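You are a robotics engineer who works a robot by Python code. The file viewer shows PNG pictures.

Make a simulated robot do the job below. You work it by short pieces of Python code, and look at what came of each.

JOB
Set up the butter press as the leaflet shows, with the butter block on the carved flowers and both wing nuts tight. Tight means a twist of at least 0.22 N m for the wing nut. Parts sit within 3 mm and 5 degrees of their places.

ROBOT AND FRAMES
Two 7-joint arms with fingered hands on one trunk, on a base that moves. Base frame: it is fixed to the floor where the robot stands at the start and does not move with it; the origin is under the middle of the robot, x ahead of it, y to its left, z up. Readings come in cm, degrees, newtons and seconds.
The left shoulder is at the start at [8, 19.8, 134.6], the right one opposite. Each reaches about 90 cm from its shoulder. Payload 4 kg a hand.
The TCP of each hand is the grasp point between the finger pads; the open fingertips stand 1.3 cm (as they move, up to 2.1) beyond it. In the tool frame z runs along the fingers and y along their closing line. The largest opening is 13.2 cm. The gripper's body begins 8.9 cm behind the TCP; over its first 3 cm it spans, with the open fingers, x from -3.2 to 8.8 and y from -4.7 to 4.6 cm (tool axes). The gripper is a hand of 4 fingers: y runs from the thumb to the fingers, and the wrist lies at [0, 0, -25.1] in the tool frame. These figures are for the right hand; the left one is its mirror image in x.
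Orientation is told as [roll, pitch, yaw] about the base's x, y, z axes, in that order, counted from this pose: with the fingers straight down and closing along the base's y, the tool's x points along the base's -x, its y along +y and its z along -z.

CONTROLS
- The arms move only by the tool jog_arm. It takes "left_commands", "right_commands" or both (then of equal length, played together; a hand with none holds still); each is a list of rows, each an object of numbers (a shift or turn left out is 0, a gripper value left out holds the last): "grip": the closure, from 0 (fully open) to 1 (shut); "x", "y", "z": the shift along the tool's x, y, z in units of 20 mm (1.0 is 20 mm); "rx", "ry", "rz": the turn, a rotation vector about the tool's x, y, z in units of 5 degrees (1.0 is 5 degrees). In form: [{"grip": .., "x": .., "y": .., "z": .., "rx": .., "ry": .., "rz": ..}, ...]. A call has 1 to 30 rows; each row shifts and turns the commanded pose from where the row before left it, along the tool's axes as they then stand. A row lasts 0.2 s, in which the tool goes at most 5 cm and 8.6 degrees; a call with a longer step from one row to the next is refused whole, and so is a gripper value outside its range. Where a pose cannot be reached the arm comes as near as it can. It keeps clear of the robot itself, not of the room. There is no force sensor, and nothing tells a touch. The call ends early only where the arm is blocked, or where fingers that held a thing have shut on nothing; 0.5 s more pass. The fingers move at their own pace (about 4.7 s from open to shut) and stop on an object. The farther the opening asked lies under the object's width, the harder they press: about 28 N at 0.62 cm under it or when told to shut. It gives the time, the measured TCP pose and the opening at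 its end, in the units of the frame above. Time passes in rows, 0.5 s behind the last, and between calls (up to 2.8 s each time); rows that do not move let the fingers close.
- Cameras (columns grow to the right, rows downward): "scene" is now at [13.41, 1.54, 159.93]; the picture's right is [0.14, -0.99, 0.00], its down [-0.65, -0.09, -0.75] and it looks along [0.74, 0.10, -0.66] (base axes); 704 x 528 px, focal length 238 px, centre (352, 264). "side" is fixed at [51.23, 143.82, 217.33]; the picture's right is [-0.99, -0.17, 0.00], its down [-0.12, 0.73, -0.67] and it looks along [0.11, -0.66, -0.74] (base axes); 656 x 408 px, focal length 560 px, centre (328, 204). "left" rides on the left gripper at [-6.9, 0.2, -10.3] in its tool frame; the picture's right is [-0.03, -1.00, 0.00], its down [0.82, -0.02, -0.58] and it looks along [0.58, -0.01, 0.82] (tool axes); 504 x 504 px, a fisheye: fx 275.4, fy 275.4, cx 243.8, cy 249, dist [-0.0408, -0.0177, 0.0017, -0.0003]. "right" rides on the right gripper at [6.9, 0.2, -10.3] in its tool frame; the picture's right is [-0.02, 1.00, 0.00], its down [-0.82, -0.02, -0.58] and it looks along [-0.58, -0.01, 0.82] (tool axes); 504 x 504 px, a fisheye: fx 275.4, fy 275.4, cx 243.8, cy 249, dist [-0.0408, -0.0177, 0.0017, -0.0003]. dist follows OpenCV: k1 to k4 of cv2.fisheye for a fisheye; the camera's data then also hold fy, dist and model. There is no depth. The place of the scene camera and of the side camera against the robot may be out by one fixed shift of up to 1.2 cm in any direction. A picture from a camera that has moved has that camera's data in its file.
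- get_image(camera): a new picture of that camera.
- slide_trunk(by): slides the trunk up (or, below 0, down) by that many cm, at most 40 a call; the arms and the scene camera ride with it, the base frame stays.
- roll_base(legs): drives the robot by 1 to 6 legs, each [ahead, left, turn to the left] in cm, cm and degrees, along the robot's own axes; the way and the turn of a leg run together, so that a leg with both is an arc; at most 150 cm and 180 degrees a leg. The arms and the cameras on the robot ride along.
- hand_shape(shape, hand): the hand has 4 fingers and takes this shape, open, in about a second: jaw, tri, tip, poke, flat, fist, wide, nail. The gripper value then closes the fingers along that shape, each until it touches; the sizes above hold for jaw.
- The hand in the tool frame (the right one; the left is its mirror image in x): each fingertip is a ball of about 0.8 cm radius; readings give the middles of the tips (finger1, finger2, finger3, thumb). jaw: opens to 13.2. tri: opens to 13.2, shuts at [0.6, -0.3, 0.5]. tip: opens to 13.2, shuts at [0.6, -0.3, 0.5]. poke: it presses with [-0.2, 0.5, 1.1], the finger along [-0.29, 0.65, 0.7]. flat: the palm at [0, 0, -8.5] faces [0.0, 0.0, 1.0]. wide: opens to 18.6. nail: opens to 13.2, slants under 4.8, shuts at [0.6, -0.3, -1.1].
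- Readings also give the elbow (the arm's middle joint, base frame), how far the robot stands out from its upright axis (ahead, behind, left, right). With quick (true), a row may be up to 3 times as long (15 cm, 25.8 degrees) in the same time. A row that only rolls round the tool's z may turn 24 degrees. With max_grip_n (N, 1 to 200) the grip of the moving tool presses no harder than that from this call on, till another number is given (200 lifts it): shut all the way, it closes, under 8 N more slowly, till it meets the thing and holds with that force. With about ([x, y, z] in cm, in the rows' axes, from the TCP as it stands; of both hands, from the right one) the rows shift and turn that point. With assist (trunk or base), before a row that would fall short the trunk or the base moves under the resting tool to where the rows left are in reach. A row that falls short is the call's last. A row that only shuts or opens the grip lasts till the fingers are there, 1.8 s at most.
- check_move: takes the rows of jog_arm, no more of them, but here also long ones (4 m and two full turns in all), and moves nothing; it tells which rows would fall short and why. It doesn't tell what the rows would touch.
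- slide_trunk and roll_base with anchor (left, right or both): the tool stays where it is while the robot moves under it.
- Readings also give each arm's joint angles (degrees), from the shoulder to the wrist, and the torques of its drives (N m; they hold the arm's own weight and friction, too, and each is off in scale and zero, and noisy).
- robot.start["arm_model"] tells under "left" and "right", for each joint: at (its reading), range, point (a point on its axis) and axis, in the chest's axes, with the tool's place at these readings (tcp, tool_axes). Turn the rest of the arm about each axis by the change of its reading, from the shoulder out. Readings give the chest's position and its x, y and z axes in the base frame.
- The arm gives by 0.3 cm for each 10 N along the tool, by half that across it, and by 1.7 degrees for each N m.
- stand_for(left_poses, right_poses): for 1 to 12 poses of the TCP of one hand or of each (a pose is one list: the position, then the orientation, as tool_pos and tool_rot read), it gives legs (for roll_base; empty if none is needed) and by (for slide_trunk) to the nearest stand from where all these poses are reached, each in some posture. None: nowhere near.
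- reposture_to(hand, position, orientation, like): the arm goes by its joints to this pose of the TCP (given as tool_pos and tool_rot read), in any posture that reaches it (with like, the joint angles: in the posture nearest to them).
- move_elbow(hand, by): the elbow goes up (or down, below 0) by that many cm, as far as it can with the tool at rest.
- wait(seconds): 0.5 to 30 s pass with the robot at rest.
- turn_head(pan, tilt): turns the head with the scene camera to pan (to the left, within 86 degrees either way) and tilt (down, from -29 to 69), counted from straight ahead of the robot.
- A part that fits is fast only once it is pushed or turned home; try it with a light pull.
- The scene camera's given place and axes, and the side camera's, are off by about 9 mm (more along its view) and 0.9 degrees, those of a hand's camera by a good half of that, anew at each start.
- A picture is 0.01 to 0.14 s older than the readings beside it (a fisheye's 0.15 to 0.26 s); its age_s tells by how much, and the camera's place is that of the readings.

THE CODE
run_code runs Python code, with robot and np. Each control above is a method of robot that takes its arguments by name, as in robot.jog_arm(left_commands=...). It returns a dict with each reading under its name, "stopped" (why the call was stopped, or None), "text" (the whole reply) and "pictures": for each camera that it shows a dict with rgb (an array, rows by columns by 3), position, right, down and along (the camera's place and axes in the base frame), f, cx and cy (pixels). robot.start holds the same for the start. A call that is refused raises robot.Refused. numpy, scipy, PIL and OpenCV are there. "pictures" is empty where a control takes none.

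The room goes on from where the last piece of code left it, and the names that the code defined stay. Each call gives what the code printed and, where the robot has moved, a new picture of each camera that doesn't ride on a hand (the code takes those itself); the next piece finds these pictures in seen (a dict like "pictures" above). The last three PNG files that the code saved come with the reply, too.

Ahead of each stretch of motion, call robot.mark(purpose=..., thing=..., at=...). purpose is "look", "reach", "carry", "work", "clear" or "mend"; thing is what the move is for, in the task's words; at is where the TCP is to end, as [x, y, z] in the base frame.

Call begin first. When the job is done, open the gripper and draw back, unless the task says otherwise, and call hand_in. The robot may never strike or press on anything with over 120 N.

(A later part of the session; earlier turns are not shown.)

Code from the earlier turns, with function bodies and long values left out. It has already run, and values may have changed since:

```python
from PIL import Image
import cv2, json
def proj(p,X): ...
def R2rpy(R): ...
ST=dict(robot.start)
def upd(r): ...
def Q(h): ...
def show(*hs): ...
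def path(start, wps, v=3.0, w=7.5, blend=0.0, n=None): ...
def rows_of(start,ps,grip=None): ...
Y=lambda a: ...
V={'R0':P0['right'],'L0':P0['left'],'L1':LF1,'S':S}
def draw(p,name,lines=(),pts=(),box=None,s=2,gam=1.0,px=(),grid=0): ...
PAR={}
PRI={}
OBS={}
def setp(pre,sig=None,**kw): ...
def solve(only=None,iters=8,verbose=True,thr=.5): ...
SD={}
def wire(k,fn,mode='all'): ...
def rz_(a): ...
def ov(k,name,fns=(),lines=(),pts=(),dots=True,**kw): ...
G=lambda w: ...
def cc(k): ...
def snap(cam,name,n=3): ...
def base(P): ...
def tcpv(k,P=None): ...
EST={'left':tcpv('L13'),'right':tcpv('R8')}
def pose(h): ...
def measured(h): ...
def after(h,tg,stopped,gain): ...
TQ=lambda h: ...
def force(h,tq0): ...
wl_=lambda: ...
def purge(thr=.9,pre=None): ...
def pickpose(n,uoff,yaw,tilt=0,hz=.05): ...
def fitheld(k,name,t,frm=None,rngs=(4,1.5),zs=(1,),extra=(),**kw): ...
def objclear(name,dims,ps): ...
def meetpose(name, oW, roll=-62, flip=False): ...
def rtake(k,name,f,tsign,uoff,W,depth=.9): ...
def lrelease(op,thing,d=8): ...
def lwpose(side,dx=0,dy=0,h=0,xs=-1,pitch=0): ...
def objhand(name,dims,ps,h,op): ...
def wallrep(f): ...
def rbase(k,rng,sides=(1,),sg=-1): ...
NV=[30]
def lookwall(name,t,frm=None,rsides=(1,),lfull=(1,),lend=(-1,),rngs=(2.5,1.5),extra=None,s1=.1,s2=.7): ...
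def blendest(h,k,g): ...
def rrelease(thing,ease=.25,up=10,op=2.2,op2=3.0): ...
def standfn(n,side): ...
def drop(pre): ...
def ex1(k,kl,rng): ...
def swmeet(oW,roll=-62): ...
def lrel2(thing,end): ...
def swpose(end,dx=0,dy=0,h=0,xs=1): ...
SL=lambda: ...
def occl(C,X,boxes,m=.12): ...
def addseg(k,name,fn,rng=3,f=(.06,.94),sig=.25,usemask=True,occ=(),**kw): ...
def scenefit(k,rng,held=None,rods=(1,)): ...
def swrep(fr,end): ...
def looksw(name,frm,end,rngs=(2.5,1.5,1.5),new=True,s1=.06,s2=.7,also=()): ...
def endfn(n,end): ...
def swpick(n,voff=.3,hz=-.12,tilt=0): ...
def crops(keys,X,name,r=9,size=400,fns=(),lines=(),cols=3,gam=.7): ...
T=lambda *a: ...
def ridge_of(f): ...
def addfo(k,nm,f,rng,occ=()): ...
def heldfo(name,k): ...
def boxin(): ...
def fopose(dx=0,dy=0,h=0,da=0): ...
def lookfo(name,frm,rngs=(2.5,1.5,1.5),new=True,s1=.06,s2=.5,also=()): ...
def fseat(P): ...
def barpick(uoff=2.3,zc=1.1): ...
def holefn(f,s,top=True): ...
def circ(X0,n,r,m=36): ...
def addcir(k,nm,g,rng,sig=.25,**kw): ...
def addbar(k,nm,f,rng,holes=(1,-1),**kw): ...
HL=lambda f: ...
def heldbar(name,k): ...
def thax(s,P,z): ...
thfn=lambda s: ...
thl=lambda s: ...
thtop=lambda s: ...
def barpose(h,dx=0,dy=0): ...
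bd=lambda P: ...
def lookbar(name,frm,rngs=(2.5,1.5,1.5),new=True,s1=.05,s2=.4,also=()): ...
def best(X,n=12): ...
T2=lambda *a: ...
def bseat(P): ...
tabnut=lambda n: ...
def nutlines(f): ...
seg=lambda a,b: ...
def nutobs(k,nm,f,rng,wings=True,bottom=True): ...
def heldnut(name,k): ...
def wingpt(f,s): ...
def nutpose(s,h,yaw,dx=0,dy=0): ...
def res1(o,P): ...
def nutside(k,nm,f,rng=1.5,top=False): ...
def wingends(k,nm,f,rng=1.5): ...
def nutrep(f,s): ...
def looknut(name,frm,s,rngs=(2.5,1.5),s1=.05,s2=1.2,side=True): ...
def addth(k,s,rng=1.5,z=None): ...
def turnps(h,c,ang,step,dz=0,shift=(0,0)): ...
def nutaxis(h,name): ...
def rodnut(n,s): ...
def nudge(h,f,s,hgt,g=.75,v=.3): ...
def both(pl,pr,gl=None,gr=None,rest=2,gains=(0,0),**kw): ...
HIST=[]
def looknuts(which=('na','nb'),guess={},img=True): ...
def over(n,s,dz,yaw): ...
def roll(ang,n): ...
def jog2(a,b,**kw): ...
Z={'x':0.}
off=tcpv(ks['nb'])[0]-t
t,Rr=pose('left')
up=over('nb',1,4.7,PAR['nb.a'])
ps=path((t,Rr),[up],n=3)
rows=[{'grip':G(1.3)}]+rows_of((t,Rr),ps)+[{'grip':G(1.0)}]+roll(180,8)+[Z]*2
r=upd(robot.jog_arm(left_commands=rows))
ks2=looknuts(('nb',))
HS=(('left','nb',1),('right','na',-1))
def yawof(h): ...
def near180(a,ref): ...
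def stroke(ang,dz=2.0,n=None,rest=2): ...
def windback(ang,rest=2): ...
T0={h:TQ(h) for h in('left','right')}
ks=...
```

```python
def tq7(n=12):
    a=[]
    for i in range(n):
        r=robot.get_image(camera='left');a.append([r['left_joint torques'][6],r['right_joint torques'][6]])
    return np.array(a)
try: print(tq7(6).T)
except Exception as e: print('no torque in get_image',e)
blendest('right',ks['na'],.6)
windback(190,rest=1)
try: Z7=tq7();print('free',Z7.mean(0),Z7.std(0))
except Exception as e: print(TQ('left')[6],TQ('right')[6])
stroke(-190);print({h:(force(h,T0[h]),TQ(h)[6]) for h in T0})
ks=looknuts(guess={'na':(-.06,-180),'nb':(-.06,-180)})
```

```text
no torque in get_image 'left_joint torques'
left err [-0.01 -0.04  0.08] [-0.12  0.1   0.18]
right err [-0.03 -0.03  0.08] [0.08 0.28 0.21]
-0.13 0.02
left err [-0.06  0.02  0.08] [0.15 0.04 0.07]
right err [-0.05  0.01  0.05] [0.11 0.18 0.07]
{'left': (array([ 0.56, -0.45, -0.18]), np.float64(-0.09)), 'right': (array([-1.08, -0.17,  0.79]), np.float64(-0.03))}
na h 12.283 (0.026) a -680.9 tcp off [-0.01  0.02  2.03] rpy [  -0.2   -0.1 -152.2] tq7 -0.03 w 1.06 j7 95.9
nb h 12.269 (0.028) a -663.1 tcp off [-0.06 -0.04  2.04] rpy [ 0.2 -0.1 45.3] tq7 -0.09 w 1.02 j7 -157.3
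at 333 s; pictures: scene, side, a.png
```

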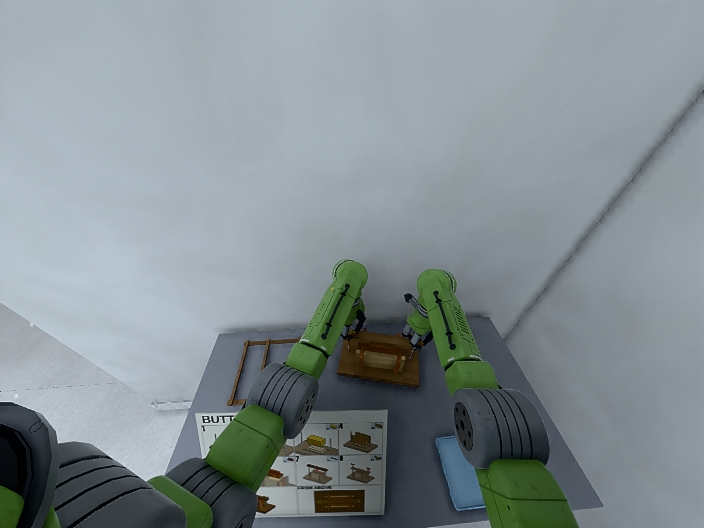

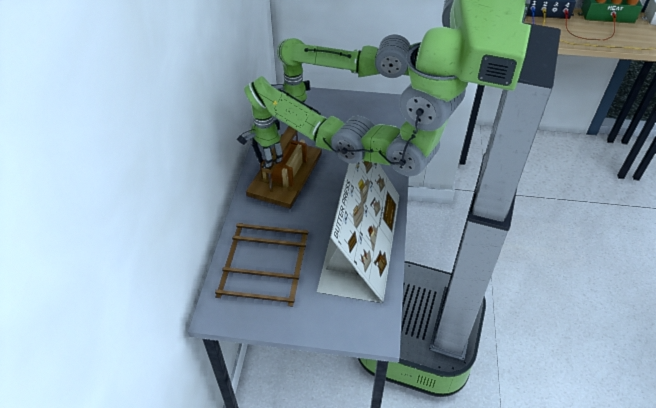

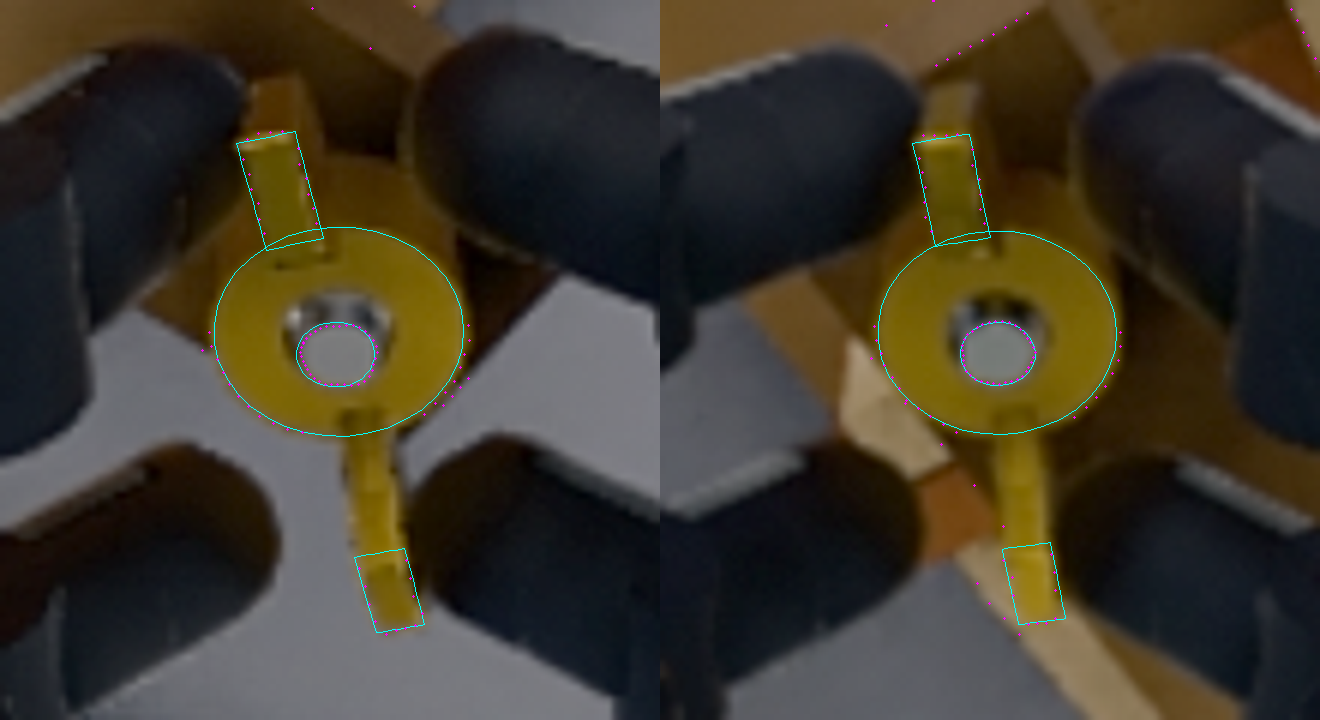

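```python
windback(191,rest=1)
stroke(-191);print({h:(force(h,T0[h]),TQ(h)[6]) for h in T0})
ks=looknuts(guess={'na':(-.06,-180),'nb':(-.06,-180)});show()
```

```text
left err [-0.01  0.05  0.01] [0.19 0.03 0.12]
right err [-0.09  0.03  0.04] [0.15 0.26 0.09]
left err [-0.09  0.03  0.06] [ 0.08 -0.15  0.26]
right err [-0.08 -0.11  0.04] [-0.    0.25  0.13]
{'left': (array([-0.07, -0.01, -1.25]), np.float64(-0.1)), 'right': (array([0.58, 0.11, 0.03]), np.float64(0.01))}
na h 12.219 (0.026) a -860.4 tcp off [-0.02 -0.03  2.  ] rpy [  -0.2   -0.2 -152. ] tq7 0.01 w 0.98 j7 92.5
nb h 12.191 (0.029) a -843.9 tcp off [-0.   -0.01  2.15] rpy [ 0.  -0.1 45.9] tq7 -0.1 w 0.97 j7 -155.5
left [91.56, 22.82, 97.18] [-0.1, -0.1, 46.2] w 0.97 q [-14.0, 9.5, 49.7, 42.8, 45.0, -127.0, -155.5] el [63.25, 34.9, 119.87] 
   tq [-0.5, 13.9, 12.86, 5.94, 0.01, -0.04, -0.1] tips [[-1.76, 1.23, 0.58], [1.85, 1.39, 0.52], [1.82, -1.23, 0.57], [-1.73, -1.24, 0.54]]
right [87.49, 1.13, 97.11] [-0.1, -0.2, -151.8] w 0.98 q [-6.6, 2.9, 83.1, 1.3, 33.4, -105.8, 92.5] el [57.21, 2.58, 127.34] 
   tq [0.46, 13.84, 12.09, 6.38, 0.0, 0.12, 0.01] tips [[1.79, 1.33, 0.46], [-1.77, 1.33, 0.51], [-1.75, -1.3, 0.54], [1.8, -1.31, 0.44]]
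t 338.5 chest [34.88, 24.39, 141.72] base [34.82, 24.38, -9.6]
at 338 s; pictures: scene, side, a.png
```

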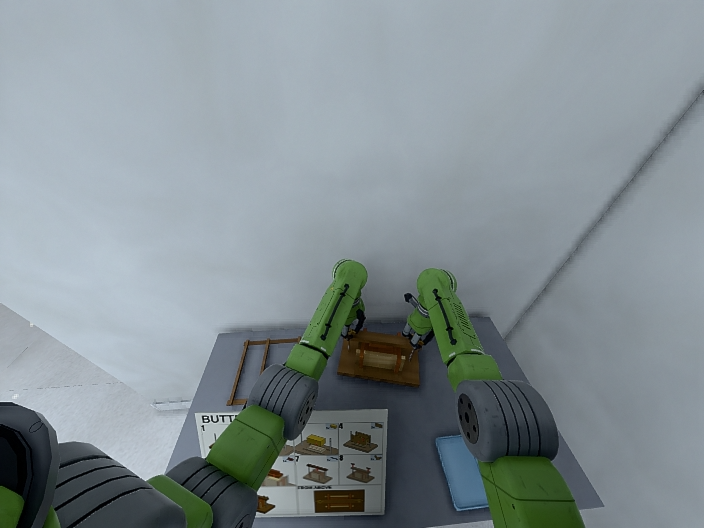

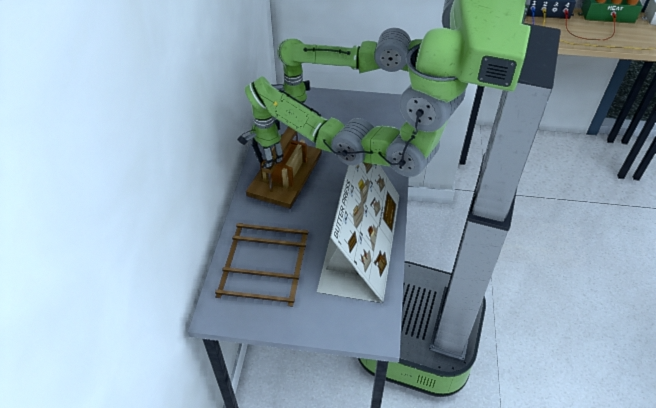

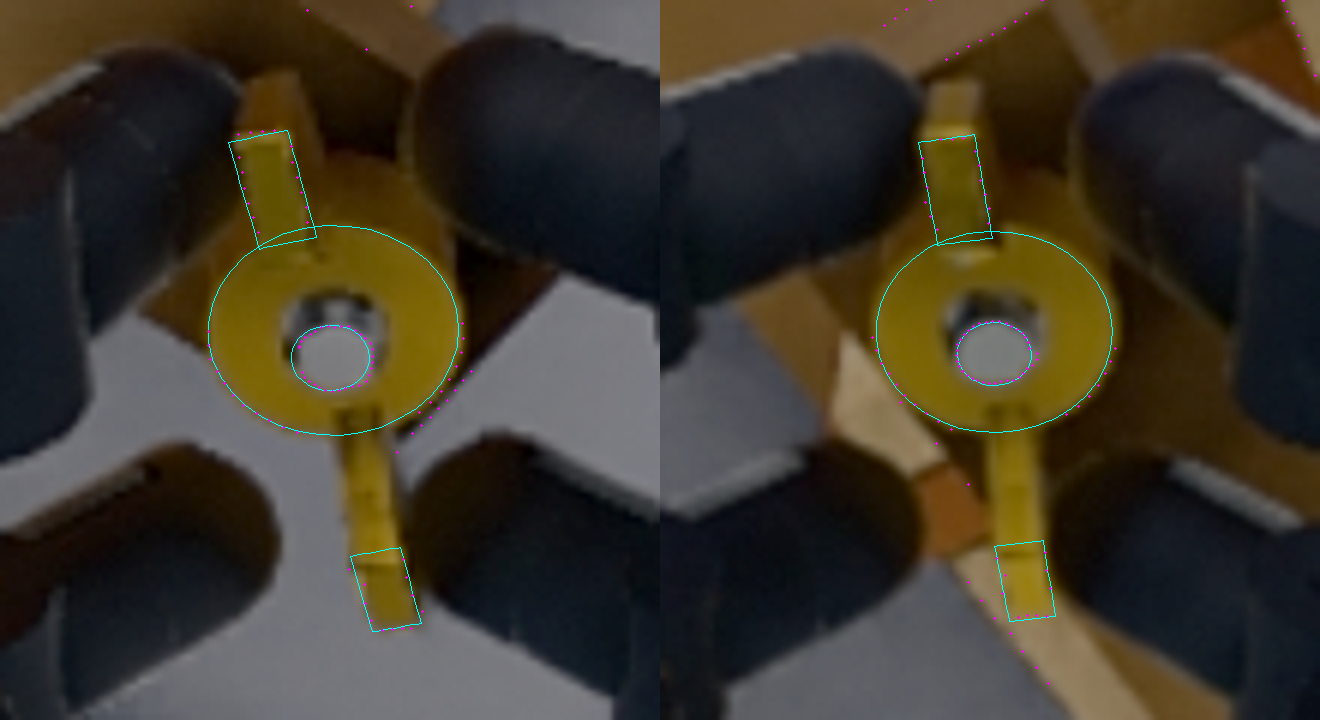

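```python
def takewings(N=14,dz=1.95):
    rows=[];tg=[]
    for h,nm,s in HS:
        y=near180(PAR[nm+'.a'],yawof(h));dn=over(nm,s,dz,y);ps=path(pose(h),[(dn[0]+[0,0,1.8],dn[1]),dn],n=3)
        rows.append(rows_of(pose(h),ps)+[Z,{'grip':1.},Z]);tg.append(dn)
    t=robot.check_move(left_commands=rows[0],right_commands=rows[1])['text'];assert t.startswith('every'),t
    jog2(*rows,max_grip_n=N)
    for (h,_,_),g in zip(HS,tg): after(h,g,None,0)
def tw(): return -(TQ('left')[6]+.10),TQ('right')[6]-0.
def step2(al,ar,n=2,rest=0):
    jog2(roll(al,n)+[Z]*rest,roll(ar,n)+[Z]*rest)
    for h,a in(('left',al),('right',ar)): t,R=pose(h);EST[h]=(t,rz_(a)@R)
    print('step',al,ar,'twist L %.2f R %.2f'%tw(),'w',ST['left_gripper_width'],ST['right_gripper_width'],'F',force('left',T0['left']).round(1),force('right',T0['right']).round(1),'j7',Q('left')[6],Q('right')[6])
windback(190,rest=1);takewings()
ks=looknuts();show();tot=0
for i in range(6):
    step2(-30,-30);tot+=30
    if max(tw())>.13 or max(ST['left_gripper_width'],ST['right_gripper_width'])>.7: break
```

```text
left err [-0.04 -0.12  0.17] [-0.03  0.12  0.36]
right err [-0.01 -0.1   0.13] [0.16 0.25 0.6 ]
left err [-0.03  0.03  0.07] [-0.13  0.33 -0.19]
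right err [-0.04 -0.05 -0.04] [-0.26  0.08 -0.04]
na h 12.212 (0.027) a -860.8 tcp off [-0.03 -0.04  1.78] rpy [-0.2  0.3 39.6] tq7 0.09 w 0.14 j7 -89.6
nb h 12.172 (0.028) a -844.1 tcp off [-0.01 -0.03  1.92] rpy [  -0.1   -0.3 -124.1] tq7 -0.13 w 0.15 j7 25.1
left [91.55, 22.8, 96.93] [-0.3, -0.3, -124.1] w 0.15 q [-13.9, 7.1, 72.1, 11.7, 36.1, -110.8, 25.1] el [63.03, 35.07, 125.42] 
   tq [0.53, 16.58, 15.82, 7.31, -0.18, -0.28, -0.13] tips [[-1.75, 0.7, 0.47], [1.71, 0.73, 0.5], [1.8, -0.69, 0.46], [-1.8, -0.71, 0.42]]
right [87.48, 1.19, 96.88] [-0.2, 0.3, 39.6] w 0.14 q [-6.7, 2.2, 61.8, 35.5, 42.5, -123.2, -89.6] el [56.45, 2.77, 120.9] 
   tq [-0.04, 14.02, 13.13, 6.6, 0.21, -0.12, 0.09] tips [[1.85, 0.7, 0.54], [-1.91, 0.69, 0.42], [-1.81, -0.71, 0.41], [1.88, -0.75, 0.47]]
t 343.9 chest [35.04, 24.27, 141.67] base [34.82, 24.38, -9.6]
step -30 -30 twist L 0.05 R 0.05 w 0.15 0.13 F [ 0.5 -1.5  3.9] [ 1.2 -0.8  3.6] j7 -2.5 -61.0
step -30 -30 twist L 0.02 R 0.05 w 0.15 0.13 F [ 1.6 -1.1  3.2] [ 1.2 -0.7  6.1] j7 -31.4 -32.4
step -30 -30 twist L 0.04 R 0.00 w 0.15 0.13 F [ 2.4 -0.9  5.8] [ 2.2 -0.9  4.1] j7 -60.2 -4.1
step -30 -30 twist L -0.01 R 0.04 w 0.15 0.13 F [-2.2 -0.2  8.7] [ 1. -1.  4.] j7 -88.5 24.5
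step -30 -30 twist L -0.04 R -0.02 w 0.15 0.12 F [-0.1 -0.6  9.2] [-0.1 -1.2  7.3] j7 -117.6 53.4
step -30 -30 twist L -0.00 R 0.01 w 0.15 0.12 F [-0.7 -0.7  9.1] [ 0.2 -0.5  8.4] j7 -146.2 82.9
at 350 s; pictures: scene, side, a.png
```

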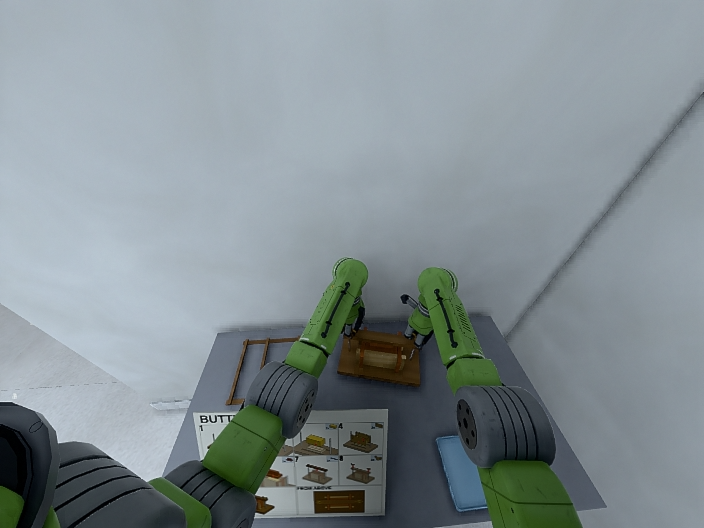

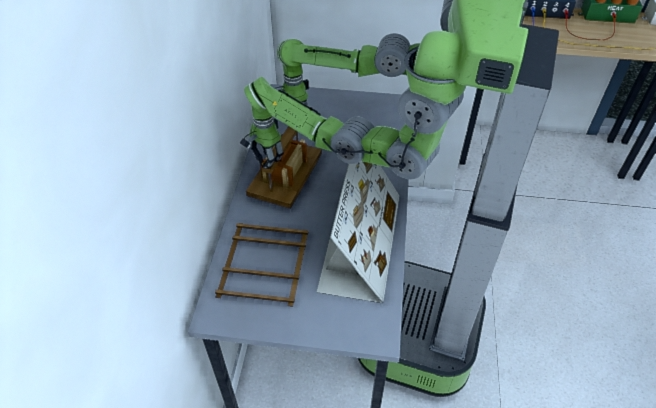

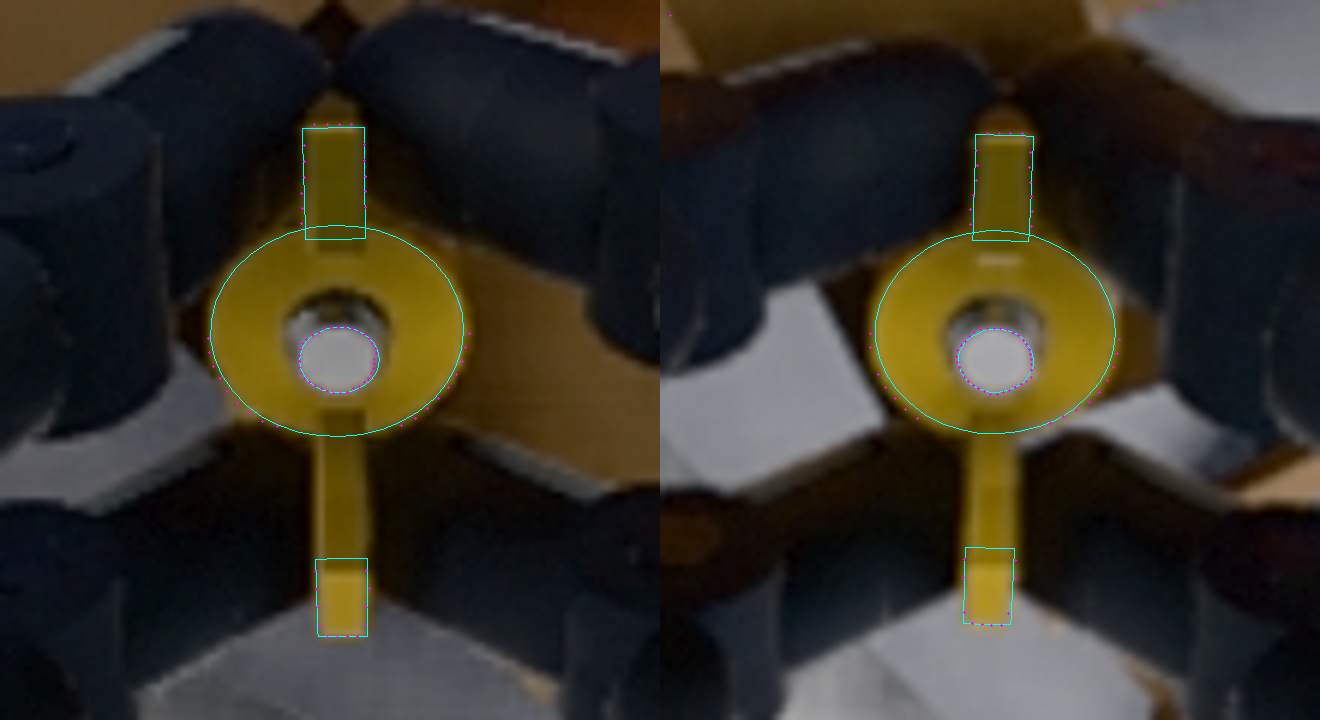

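```python
ks=looknuts(guess={'na':(-.06,-180),'nb':(-.06,-180)});show()
for n,h in(('na','right'),('nb','left')): print(h,'vis-meas',tcpv(ks[n])[0]-measured(h)[0],'meas-est',measured(h)[0]-pose(h)[0])
snap('side','S10');snap('scene','C11')
im=Image.new('RGB',(1200,600))
for i,kk in enumerate(('S9','S10')): im.paste(draw(cc('S9')|{'rgb':V[kk]['rgb']},None,lines=wire('S9',base),box=(235,115,335,215),s=6,gam=.8),(600*i,0))
im.save('b.png')
```

```text
na h 12.114 (0.027) a -1040.0 tcp off [0.04 0.07 1.89] rpy [  -0.4    0.1 -140.2] tq7 0.01 w 0.12 j7 82.9
nb h 12.148 (0.030) a -1023.1 tcp off [0.04 0.06 1.95] rpy [ 0.3 -0.1 56.2] tq7 -0.1 w 0.15 j7 -146.2
left [91.69, 22.69, 97.03] [0.3, -0.2, 56.3] w 0.15 q [-14.2, 8.2, 55.4, 37.0, 43.8, -125.3, -146.2] el [62.9, 34.99, 120.32] 
   tq [-0.96, 18.27, 17.54, 9.33, 0.21, 0.04, -0.1] tips [[-1.75, 0.7, 0.47], [1.71, 0.73, 0.5], [1.8, -0.69, 0.46], [-1.87, -0.59, 0.36]]
right [87.56, 1.26, 96.76] [-0.2, -0.1, -140.2] w 0.12 q [-6.5, 1.1, 81.2, 8.1, 35.7, -110.1, 82.9] el [56.5, 2.98, 125.8] 
   tq [1.14, 17.42, 16.35, 8.62, -0.13, -0.01, 0.01] tips [[1.85, 0.7, 0.54], [-1.91, 0.69, 0.42], [-1.81, -0.71, 0.41], [1.88, -0.75, 0.47]]
t 350.4 chest [35.22, 24.27, 141.02] base [34.82, 24.39, -9.6]
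right vis-meas [0.04 0.13 0.02] meas-est [-0.   -0.05 -0.19]
left vis-meas [ 0.05  0.16 -0.16] meas-est [-0.02 -0.1   0.11]
at 350 s; pictures: a.png, b.png
```

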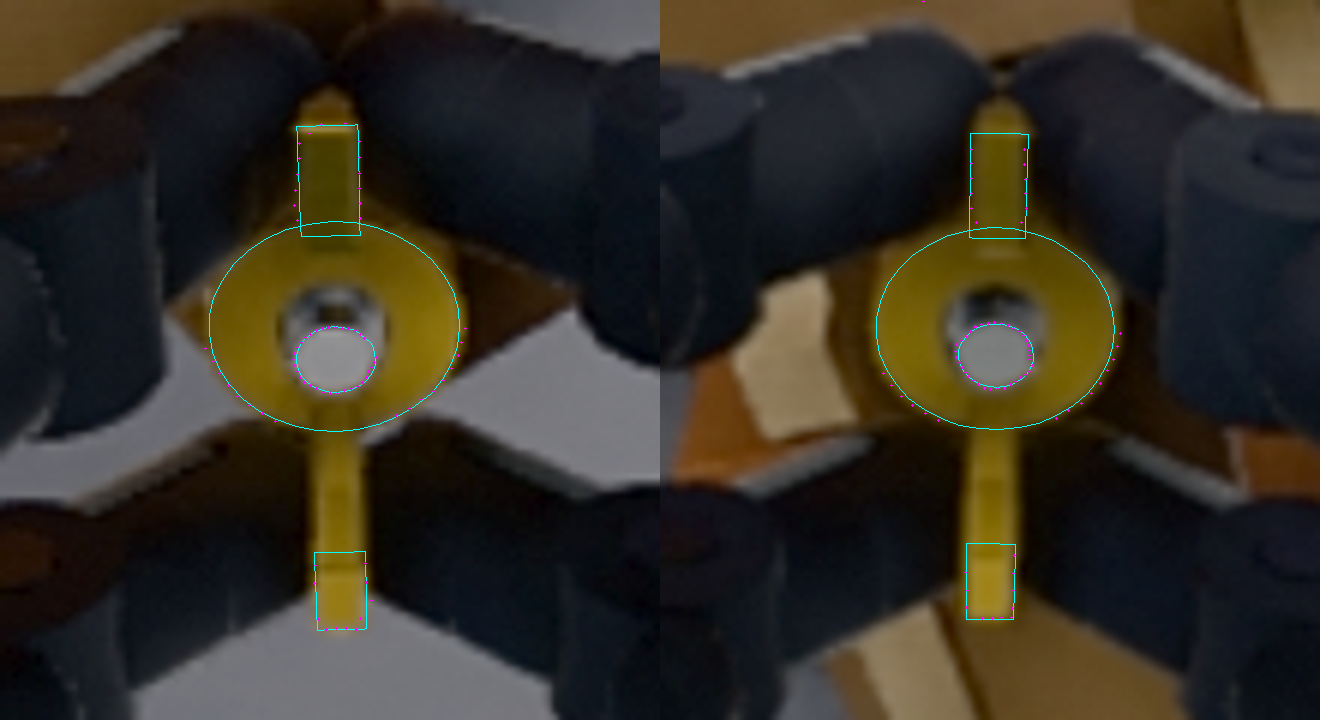

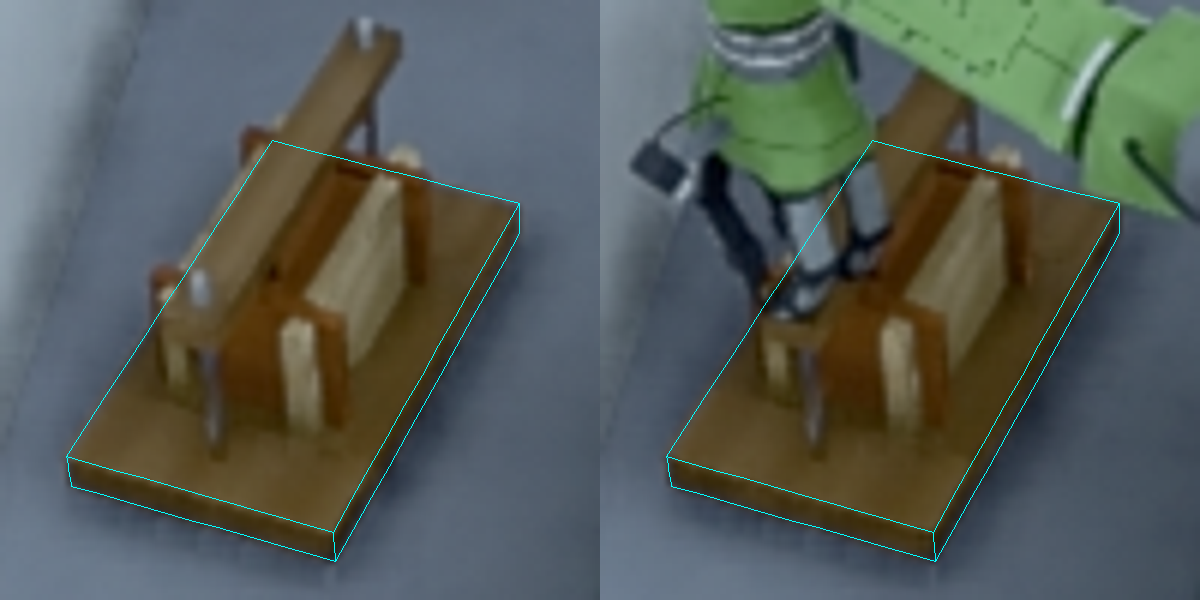

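```python
def letgo(ang,ease=.15,back=0,rest=1):
    rows=[];tg=[]
    for h,nm,s in HS:
        t,R=pose(h);R2=rz_(back)@R;a=(t-[0,0,ease],R2);up=(thax(s,PAR,PAR[nm+'.h']+4.6)*[0,0,1]+t*[1,1,0],R2)
        rows.append(rows_of((t,R),[a])+[{'grip':G(1.3)}]+rows_of(a,path(a,[up],n=2))+[Z]+(roll(ang,int(np.ceil(abs(ang)/23.9))) if ang else [])+[Z]*rest);tg.append((up[0],rz_(ang)@R2))
    jog2(*rows)
    for (h,_,_),g in zip(HS,tg): after(h,g,None,0)
def takewings(N=14,dz=2.0,sink=.15):
    rows=[];tg=[]
    for h,nm,s in HS:
        y=near180(PAR[nm+'.a'],yawof(h));dn=over(nm,s,dz,y);ps=path(pose(h),[(dn[0]+[0,0,1.8],dn[1]),dn],n=3);d2=(dn[0]-[0,0,sink],dn[1])
        rows.append(rows_of(pose(h),ps)+[Z,{'grip':1.}]+rows_of(dn,[d2])+[Z]*2);tg.append(d2)
    t=robot.check_move(left_commands=rows[0],right_commands=rows[1])['text'];assert t.startswith('every'),t
    jog2(*rows,max_grip_n=N)
    for (h,_,_),g in zip(HS,tg): after(h,g,None,0)
PAR['na.h']=PAR['nb.h']=12.13
letgo(180);T0={h:TQ(h) for h in('left','right')};print(T0)
takewings(16);print({h:force(h,T0[h]) for h in T0})
ks=looknuts()
for i in range(8):
    step2(-20,-20)
    if max(tw())>.13 or max(ST['left_gripper_width'],ST['right_gripper_width'])>.6 or max(force(h,T0[h])[2] for h in T0)>7: break
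tot=20*(i+1)
ks=looknuts(guess={'na':(0,-tot+3),'nb':(0,-tot+3)});show()
```

```text
left err [0.02 0.03 0.11] [0.05 0.13 0.07]
right err [-0.03  0.04  0.04] [-0.1   0.3  -0.06]
{'left': array([-0.18, 13.94, 13.53,  6.59,  0.01,  0.01, -0.11]), 'right': array([ 0.1 , 14.38, 12.08,  6.36, -0.14,  0.05,  0.05])}
left err [-0.02  0.01  0.11] [ 0.07  0.1  -0.03]
right err [-0.15 -0.03  0.12] [-0.22  0.26  0.06]
{'left': array([ 1.63,  1.38, -1.83]), 'right': array([-3.28,  0.03, -0.36])}
na h 12.162 (0.027) a -1039.6 tcp off [-0.01  0.06  1.87] rpy [-0.1  0.3 40. ] tq7 0.04 w 0.05 j7 -89.5
nb h 12.135 (0.027) a -1023.1 tcp off [-0.01  0.06  1.88] rpy [  -0.    -0.1 -123.1] tq7 -0.05 w 0.03 j7 25.0
step -20 -20 twist L -0.02 R 0.06 w 0.02 0.05 F [1.1 0.9 0.1] [-3.1  2.2 -1.7] j7 6.5 -70.3
step -20 -20 twist L -0.02 R 0.06 w 0.02 0.05 F [1.  1.2 0.1] [-3.3  2.1 -1.8] j7 -12.9 -51.6
step -20 -20 twist L 0.02 R 0.03 w 0.02 0.05 F [ 1.2  0.4 -1.8] [-3.9  2.5 -1.1] j7 -30.9 -32.5
step -20 -20 twist L 0.10 R 0.06 w 0.02 0.05 F [-3.1  1.5  0.6] [-1.9  2.3 -1.9] j7 -50.3 -13.9
step -20 -20 twist L 0.11 R 0.14 w 0.02 0.05 F [-2.8  1.1  0.6] [-1.9  2.4 -1.1] j7 -69.6 5.3
na h 12.086 (0.039) a -1137.3 tcp off [-0.09 -0.06  2.02] rpy [ -0.3   0.1 -60.1] tq7 0.14 w 0.05 j7 5.3
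nb h 12.234 (0.031) a -1121.7 tcp off [ 0.16 -0.06  1.7 ] rpy [  0.1   0.  136.9] tq7 -0.21 w 0.02 j7 -69.6
left [91.68, 22.83, 96.79] [0.3, 0.0, 136.9] w 0.02 q [-13.8, 6.6, 64.6, 25.4, 40.5, -118.9, -69.6] el [63.16, 35.11, 122.36] 
   tq [-0.29, 13.35, 12.92, 5.96, 0.03, -0.48, -0.21] tips [[-1.9, 0.8, 0.36], [1.85, 0.73, 0.44], [1.81, -0.74, 0.44], [-1.92, -0.59, 0.56]]
right [87.53, 1.13, 96.76] [-0.1, 0.1, -59.9] w 0.05 q [-6.5, 0.8, 75.4, 17.8, 38.2, -115.1, 5.3] el [56.51, 2.76, 123.52] 
   tq [-0.18, 11.8, 11.6, 5.47, 0.51, 0.04, 0.14] tips [[1.8, 0.58, 0.54], [-1.79, 0.76, 0.61], [-1.74, -0.63, 0.49], [1.94, -0.79, 0.5]]
t 362.6 chest [35.04, 24.15, 140.92] base [34.82, 24.39, -9.6]
at 363 s; pictures: scene, side, a.png
```

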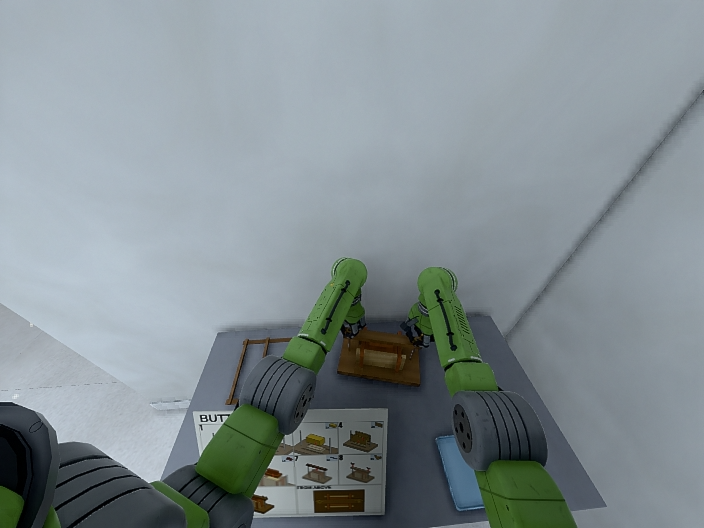

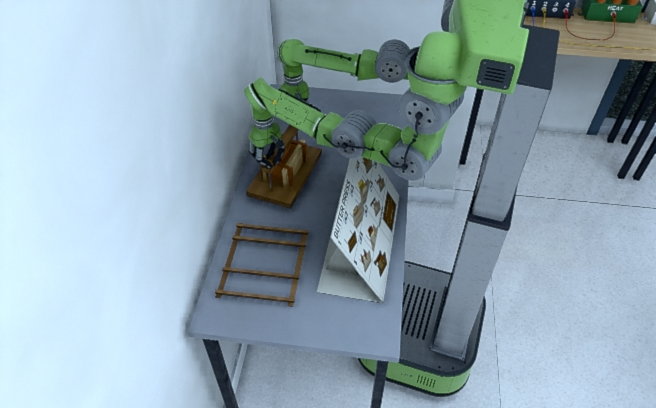

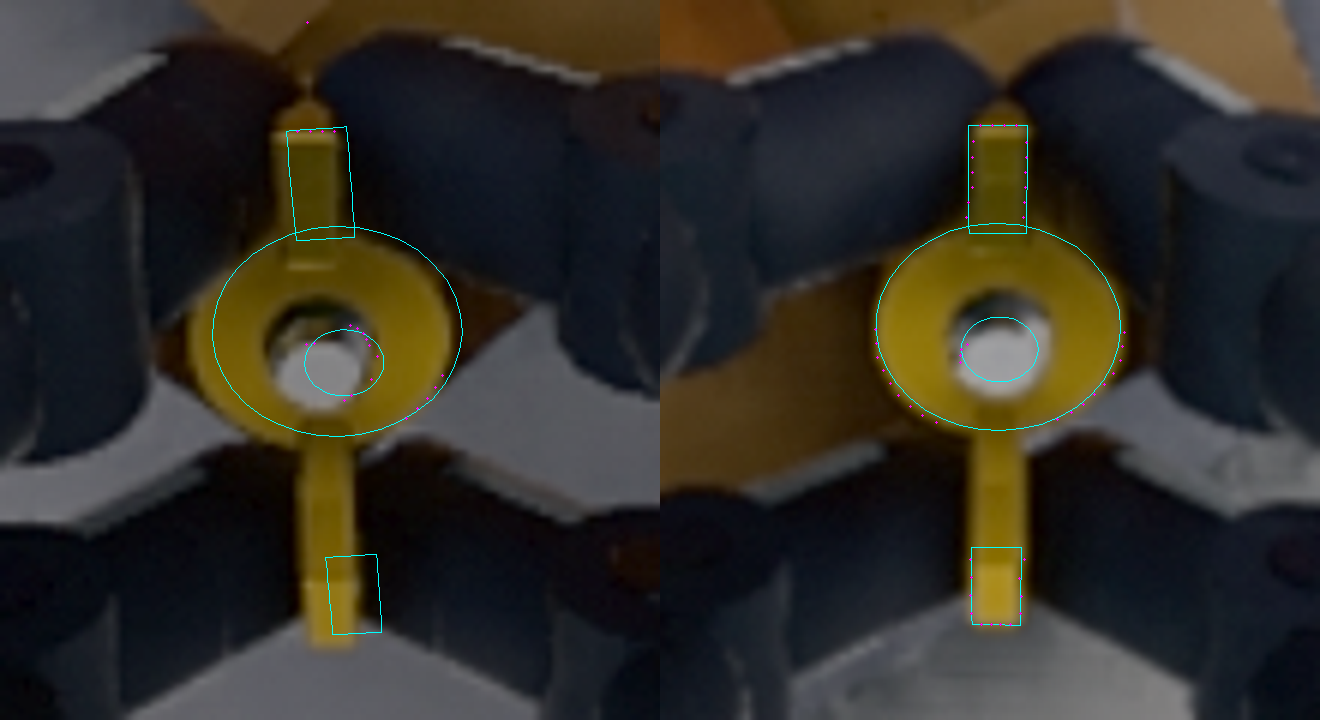

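```python
done=[False,False];turned=[0,0]
for i in range(6):
    a=[0 if d else -15 for d in done];step2(*a);turned=[x+y for x,y in zip(turned,a)]
    done=[d or v>.32 or ST[h+'_gripper_width']>.8 for d,v,h in zip(done,tw(),('left','right'))]
    if all(done) or max(np.abs(force(h,T0[h])).max() for h in T0)>8 or Q('left')[6]<-150: break
print(turned,done);PAR['na.h']=PAR['nb.h']=12.1
ks=looknuts(guess={'na':(0,turned[1]+2),'nb':(0,turned[0]+2)});show()
ov(ks['na'],'b.png',[bseat],s=2,gam=.8);ov(ks['nb'],'c.png',[bseat],s=2,gam=.8)
```

```text
step -15 -15 twist L 0.12 R 0.12 w 0.0 0.06 F [0.5 0.6 0.4] [-3.3  4.3 -0.7] j7 -83.9 19.7
step -15 -15 twist L 0.21 R 0.21 w 0.0 0.07 F [-2.9  1.9  1.1] [-2.   4.4 -1.1] j7 -97.8 33.5
step -15 -15 twist L 0.09 R 0.16 w 0.0 0.08 F [-4.1  2.7  1.9] [ 0.2  3.5 -1.9] j7 -112.1 47.8
step -15 -15 twist L 0.23 R 0.25 w 0.0 0.05 F [-3.7  2.6  1.5] [-0.9  3.1 -1.8] j7 -126.3 62.4
step -15 -15 twist L 0.46 R 0.56 w 0.0 0.08 F [-3.7  3.5  1.7] [ 1.3  3.1 -1.4] j7 -140.2 76.2
[-75, -75] [np.True_, np.True_]
na h 12.093 (0.026) a -1203.1 tcp off [-0.04 -0.07  1.82] rpy [  -0.3    0.1 -133.8] tq7 0.56 w 0.08 j7 76.2
nb h 12.135 (0.029) a -1187.8 tcp off [0.   0.11 1.98] rpy [ 0.  -0.2 62.6] tq7 -0.56 w 0.0 j7 -140.2
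left [91.55, 22.83, 96.77] [0.0, -0.1, 62.8] w 0.0 q [-13.9, 8.0, 56.3, 35.9, 43.5, -124.5, -140.2] el [63.11, 35.03, 120.33] 
   tq [0.29, 13.42, 12.99, 5.8, -0.47, -1.01, -0.56] tips [[-1.76, 1.09, 0.51], [1.76, 0.47, 0.4], [1.82, -1.1, 0.49], [-1.79, -0.41, 0.4]]
right [87.48, 1.03, 96.79] [-0.2, 0.1, -134.1] w 0.08 q [-6.6, 1.9, 82.4, 5.2, 34.9, -108.6, 76.2] el [56.64, 2.79, 126.08] 
   tq [-0.49, 13.61, 12.12, 6.24, 0.74, 0.67, 0.56] tips [[1.8, 0.42, 0.36], [-1.78, 1.09, 0.51], [-1.82, -0.44, 0.44], [1.82, -1.04, 0.61]]
t 367.0 chest [34.91, 24.15, 140.89] base [34.81, 24.39, -9.6]
at 367 s; pictures: scene, side, a.png, b.png, c.png
```

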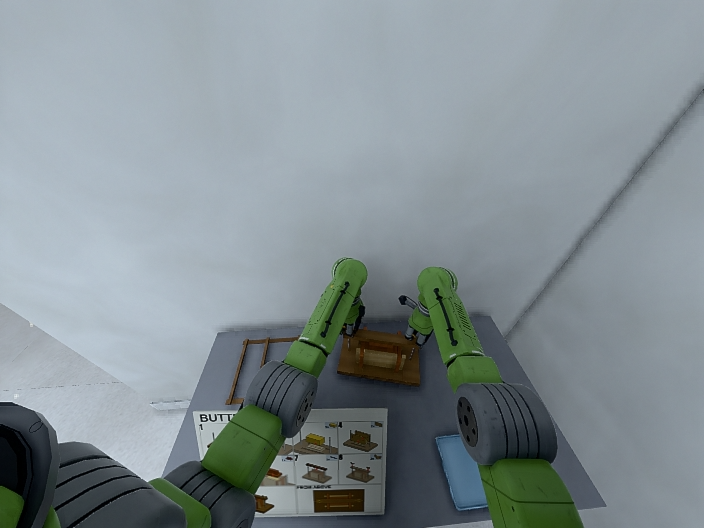

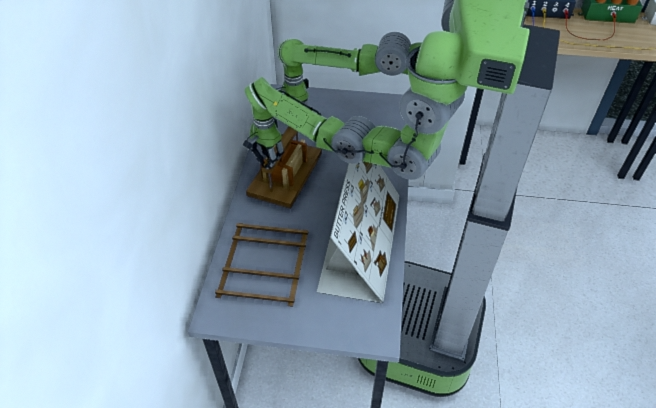

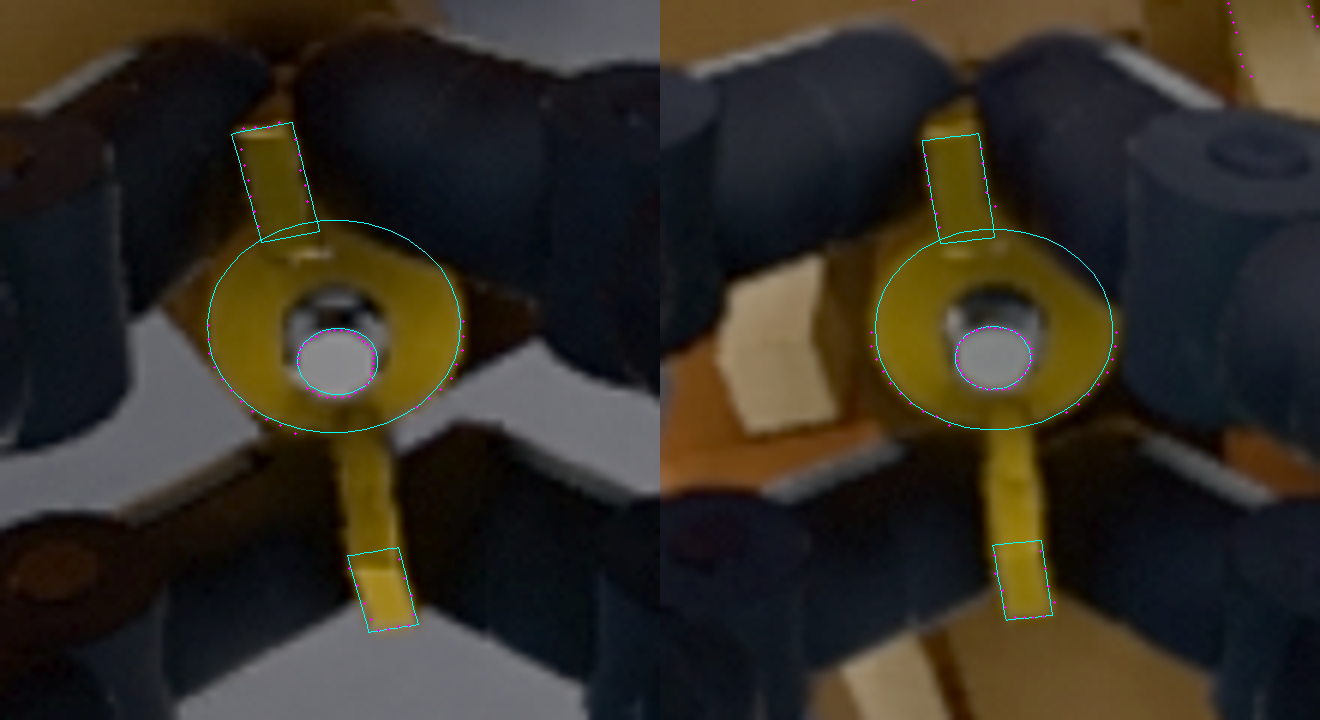

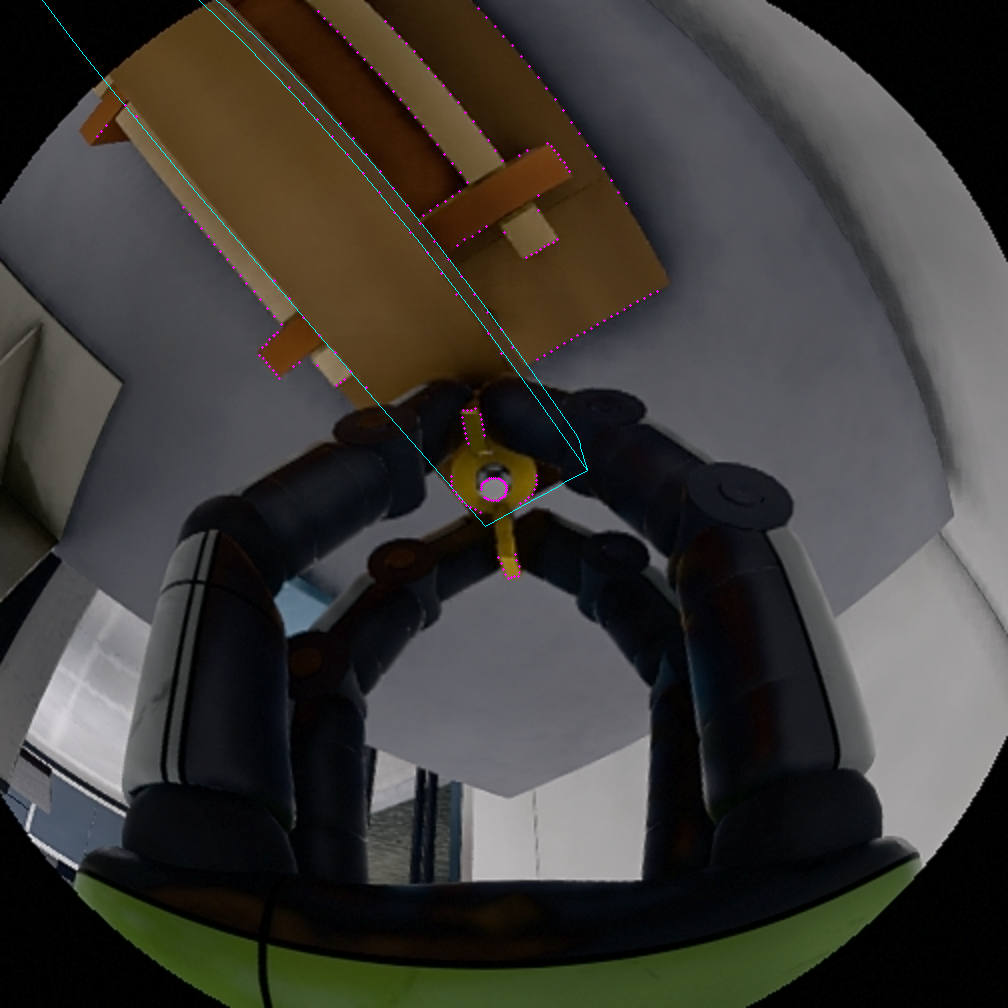

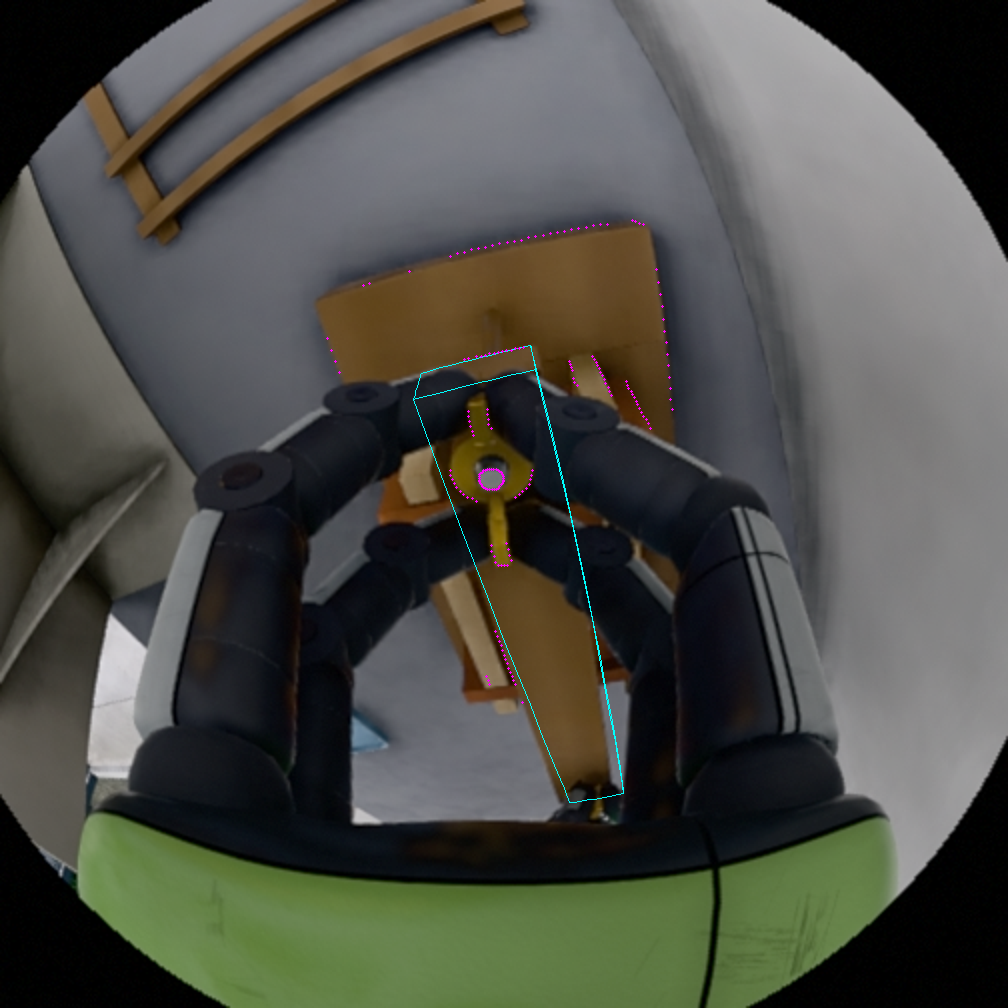

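```python
import inspect
print(tw())
tl,Rl=pose('left');tr,Rr=pose('right')
robot.mark(purpose='clear',thing='wing nuts',at=[float(tl[0]),float(tl[1]),float(tl[2]+2.7)])
letgo(0,ease=0,back=7,rest=0)
print(ST['text'])
print(tw())
```

```text
(np.float64(0.4600000000000001), np.float64(0.56))
left err [-0.16  0.02  0.12] [ 0.06 -0.01  0.02]
right err [ 0.    0.01 -0.01] [0.19 0.27 0.21]
t: 369.2
left_tool_pos: [91.5, 22.87, 99.57]
left_tool_rot: [-0.1, 0.0, 69.0]
left_gripper_width: 1.4
left_shape: jaw
left_fingertips: [[-1.83, 1.48, 0.47], [1.79, 1.39, 0.47], [1.81, -1.37, 0.49], [-1.83, -1.45, 0.49]]
left_joint angles: [-13.9, 7.4, 61.5, 33.9, 46.2, -128.7, -131.5]
left_joint torques: [-0.23, 14.6, 13.11, 6.13, -0.04, -0.03, -0.09]
left_elbow: [63.14, 35.01, 121.57]
right_tool_pos: [87.63, 1.28, 99.47]
right_tool_rot: [-0.3, -0.1, -127.8]
right_gripper_width: 1.21
right_shape: jaw
right_fingertips: [[1.77, 1.45, 0.62], [-1.69, 1.42, 0.54], [-1.74, -1.43, 0.57], [1.84, -1.43, 0.59]]
right_joint angles: [-6.5, 1.6, 84.1, 8.0, 38.3, -114.9, 73.1]
right_joint torques: [0.56, 14.16, 11.7, 5.86, 0.02, 0.01, 0.04]
right_elbow: [56.53, 2.59, 126.91]
left joints allow a turn about the tool's z of: [50.0, -310.0]
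right joints allow a turn about the tool's z of: [100.0, -270.0]
trunk travel left (down, up): [-81.9, 2.1]
robot x, y, heading: [34.81, 24.39, -9.6]
stands out: [62.7, 27.5, 28.0, 27.5]
chest position: [34.85, 24.32, 140.89]
chest axes: [[0.9867, -0.1626, -0.0027], [0.1626, 0.9867, 0.0002], [0.0026, -0.0007, 1.0]]
head pan, tilt: [8.0, 41.2]
(np.float64(-0.010000000000000009), np.float64(0.04))
at 369 s; pictures: scene, side
```

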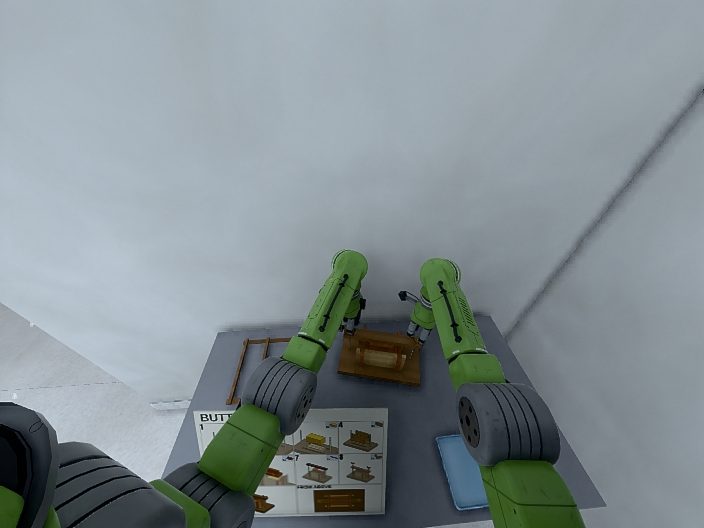

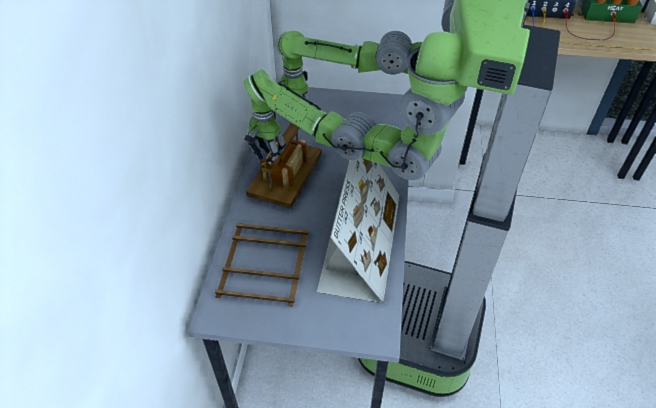

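```python
print(NV)
from PIL import Image
a=robot.get_image(camera='left')['pictures']['left'];b=robot.get_image(camera='right')['pictures']['right']
Image.fromarray(np.hstack([a['rgb'],b['rgb']])).resize((2016,1008),Image.LANCZOS).save('/tmp/rel.png')
```

```text
[121]
at 369 s; pictures: none, as the robot has not moved
```

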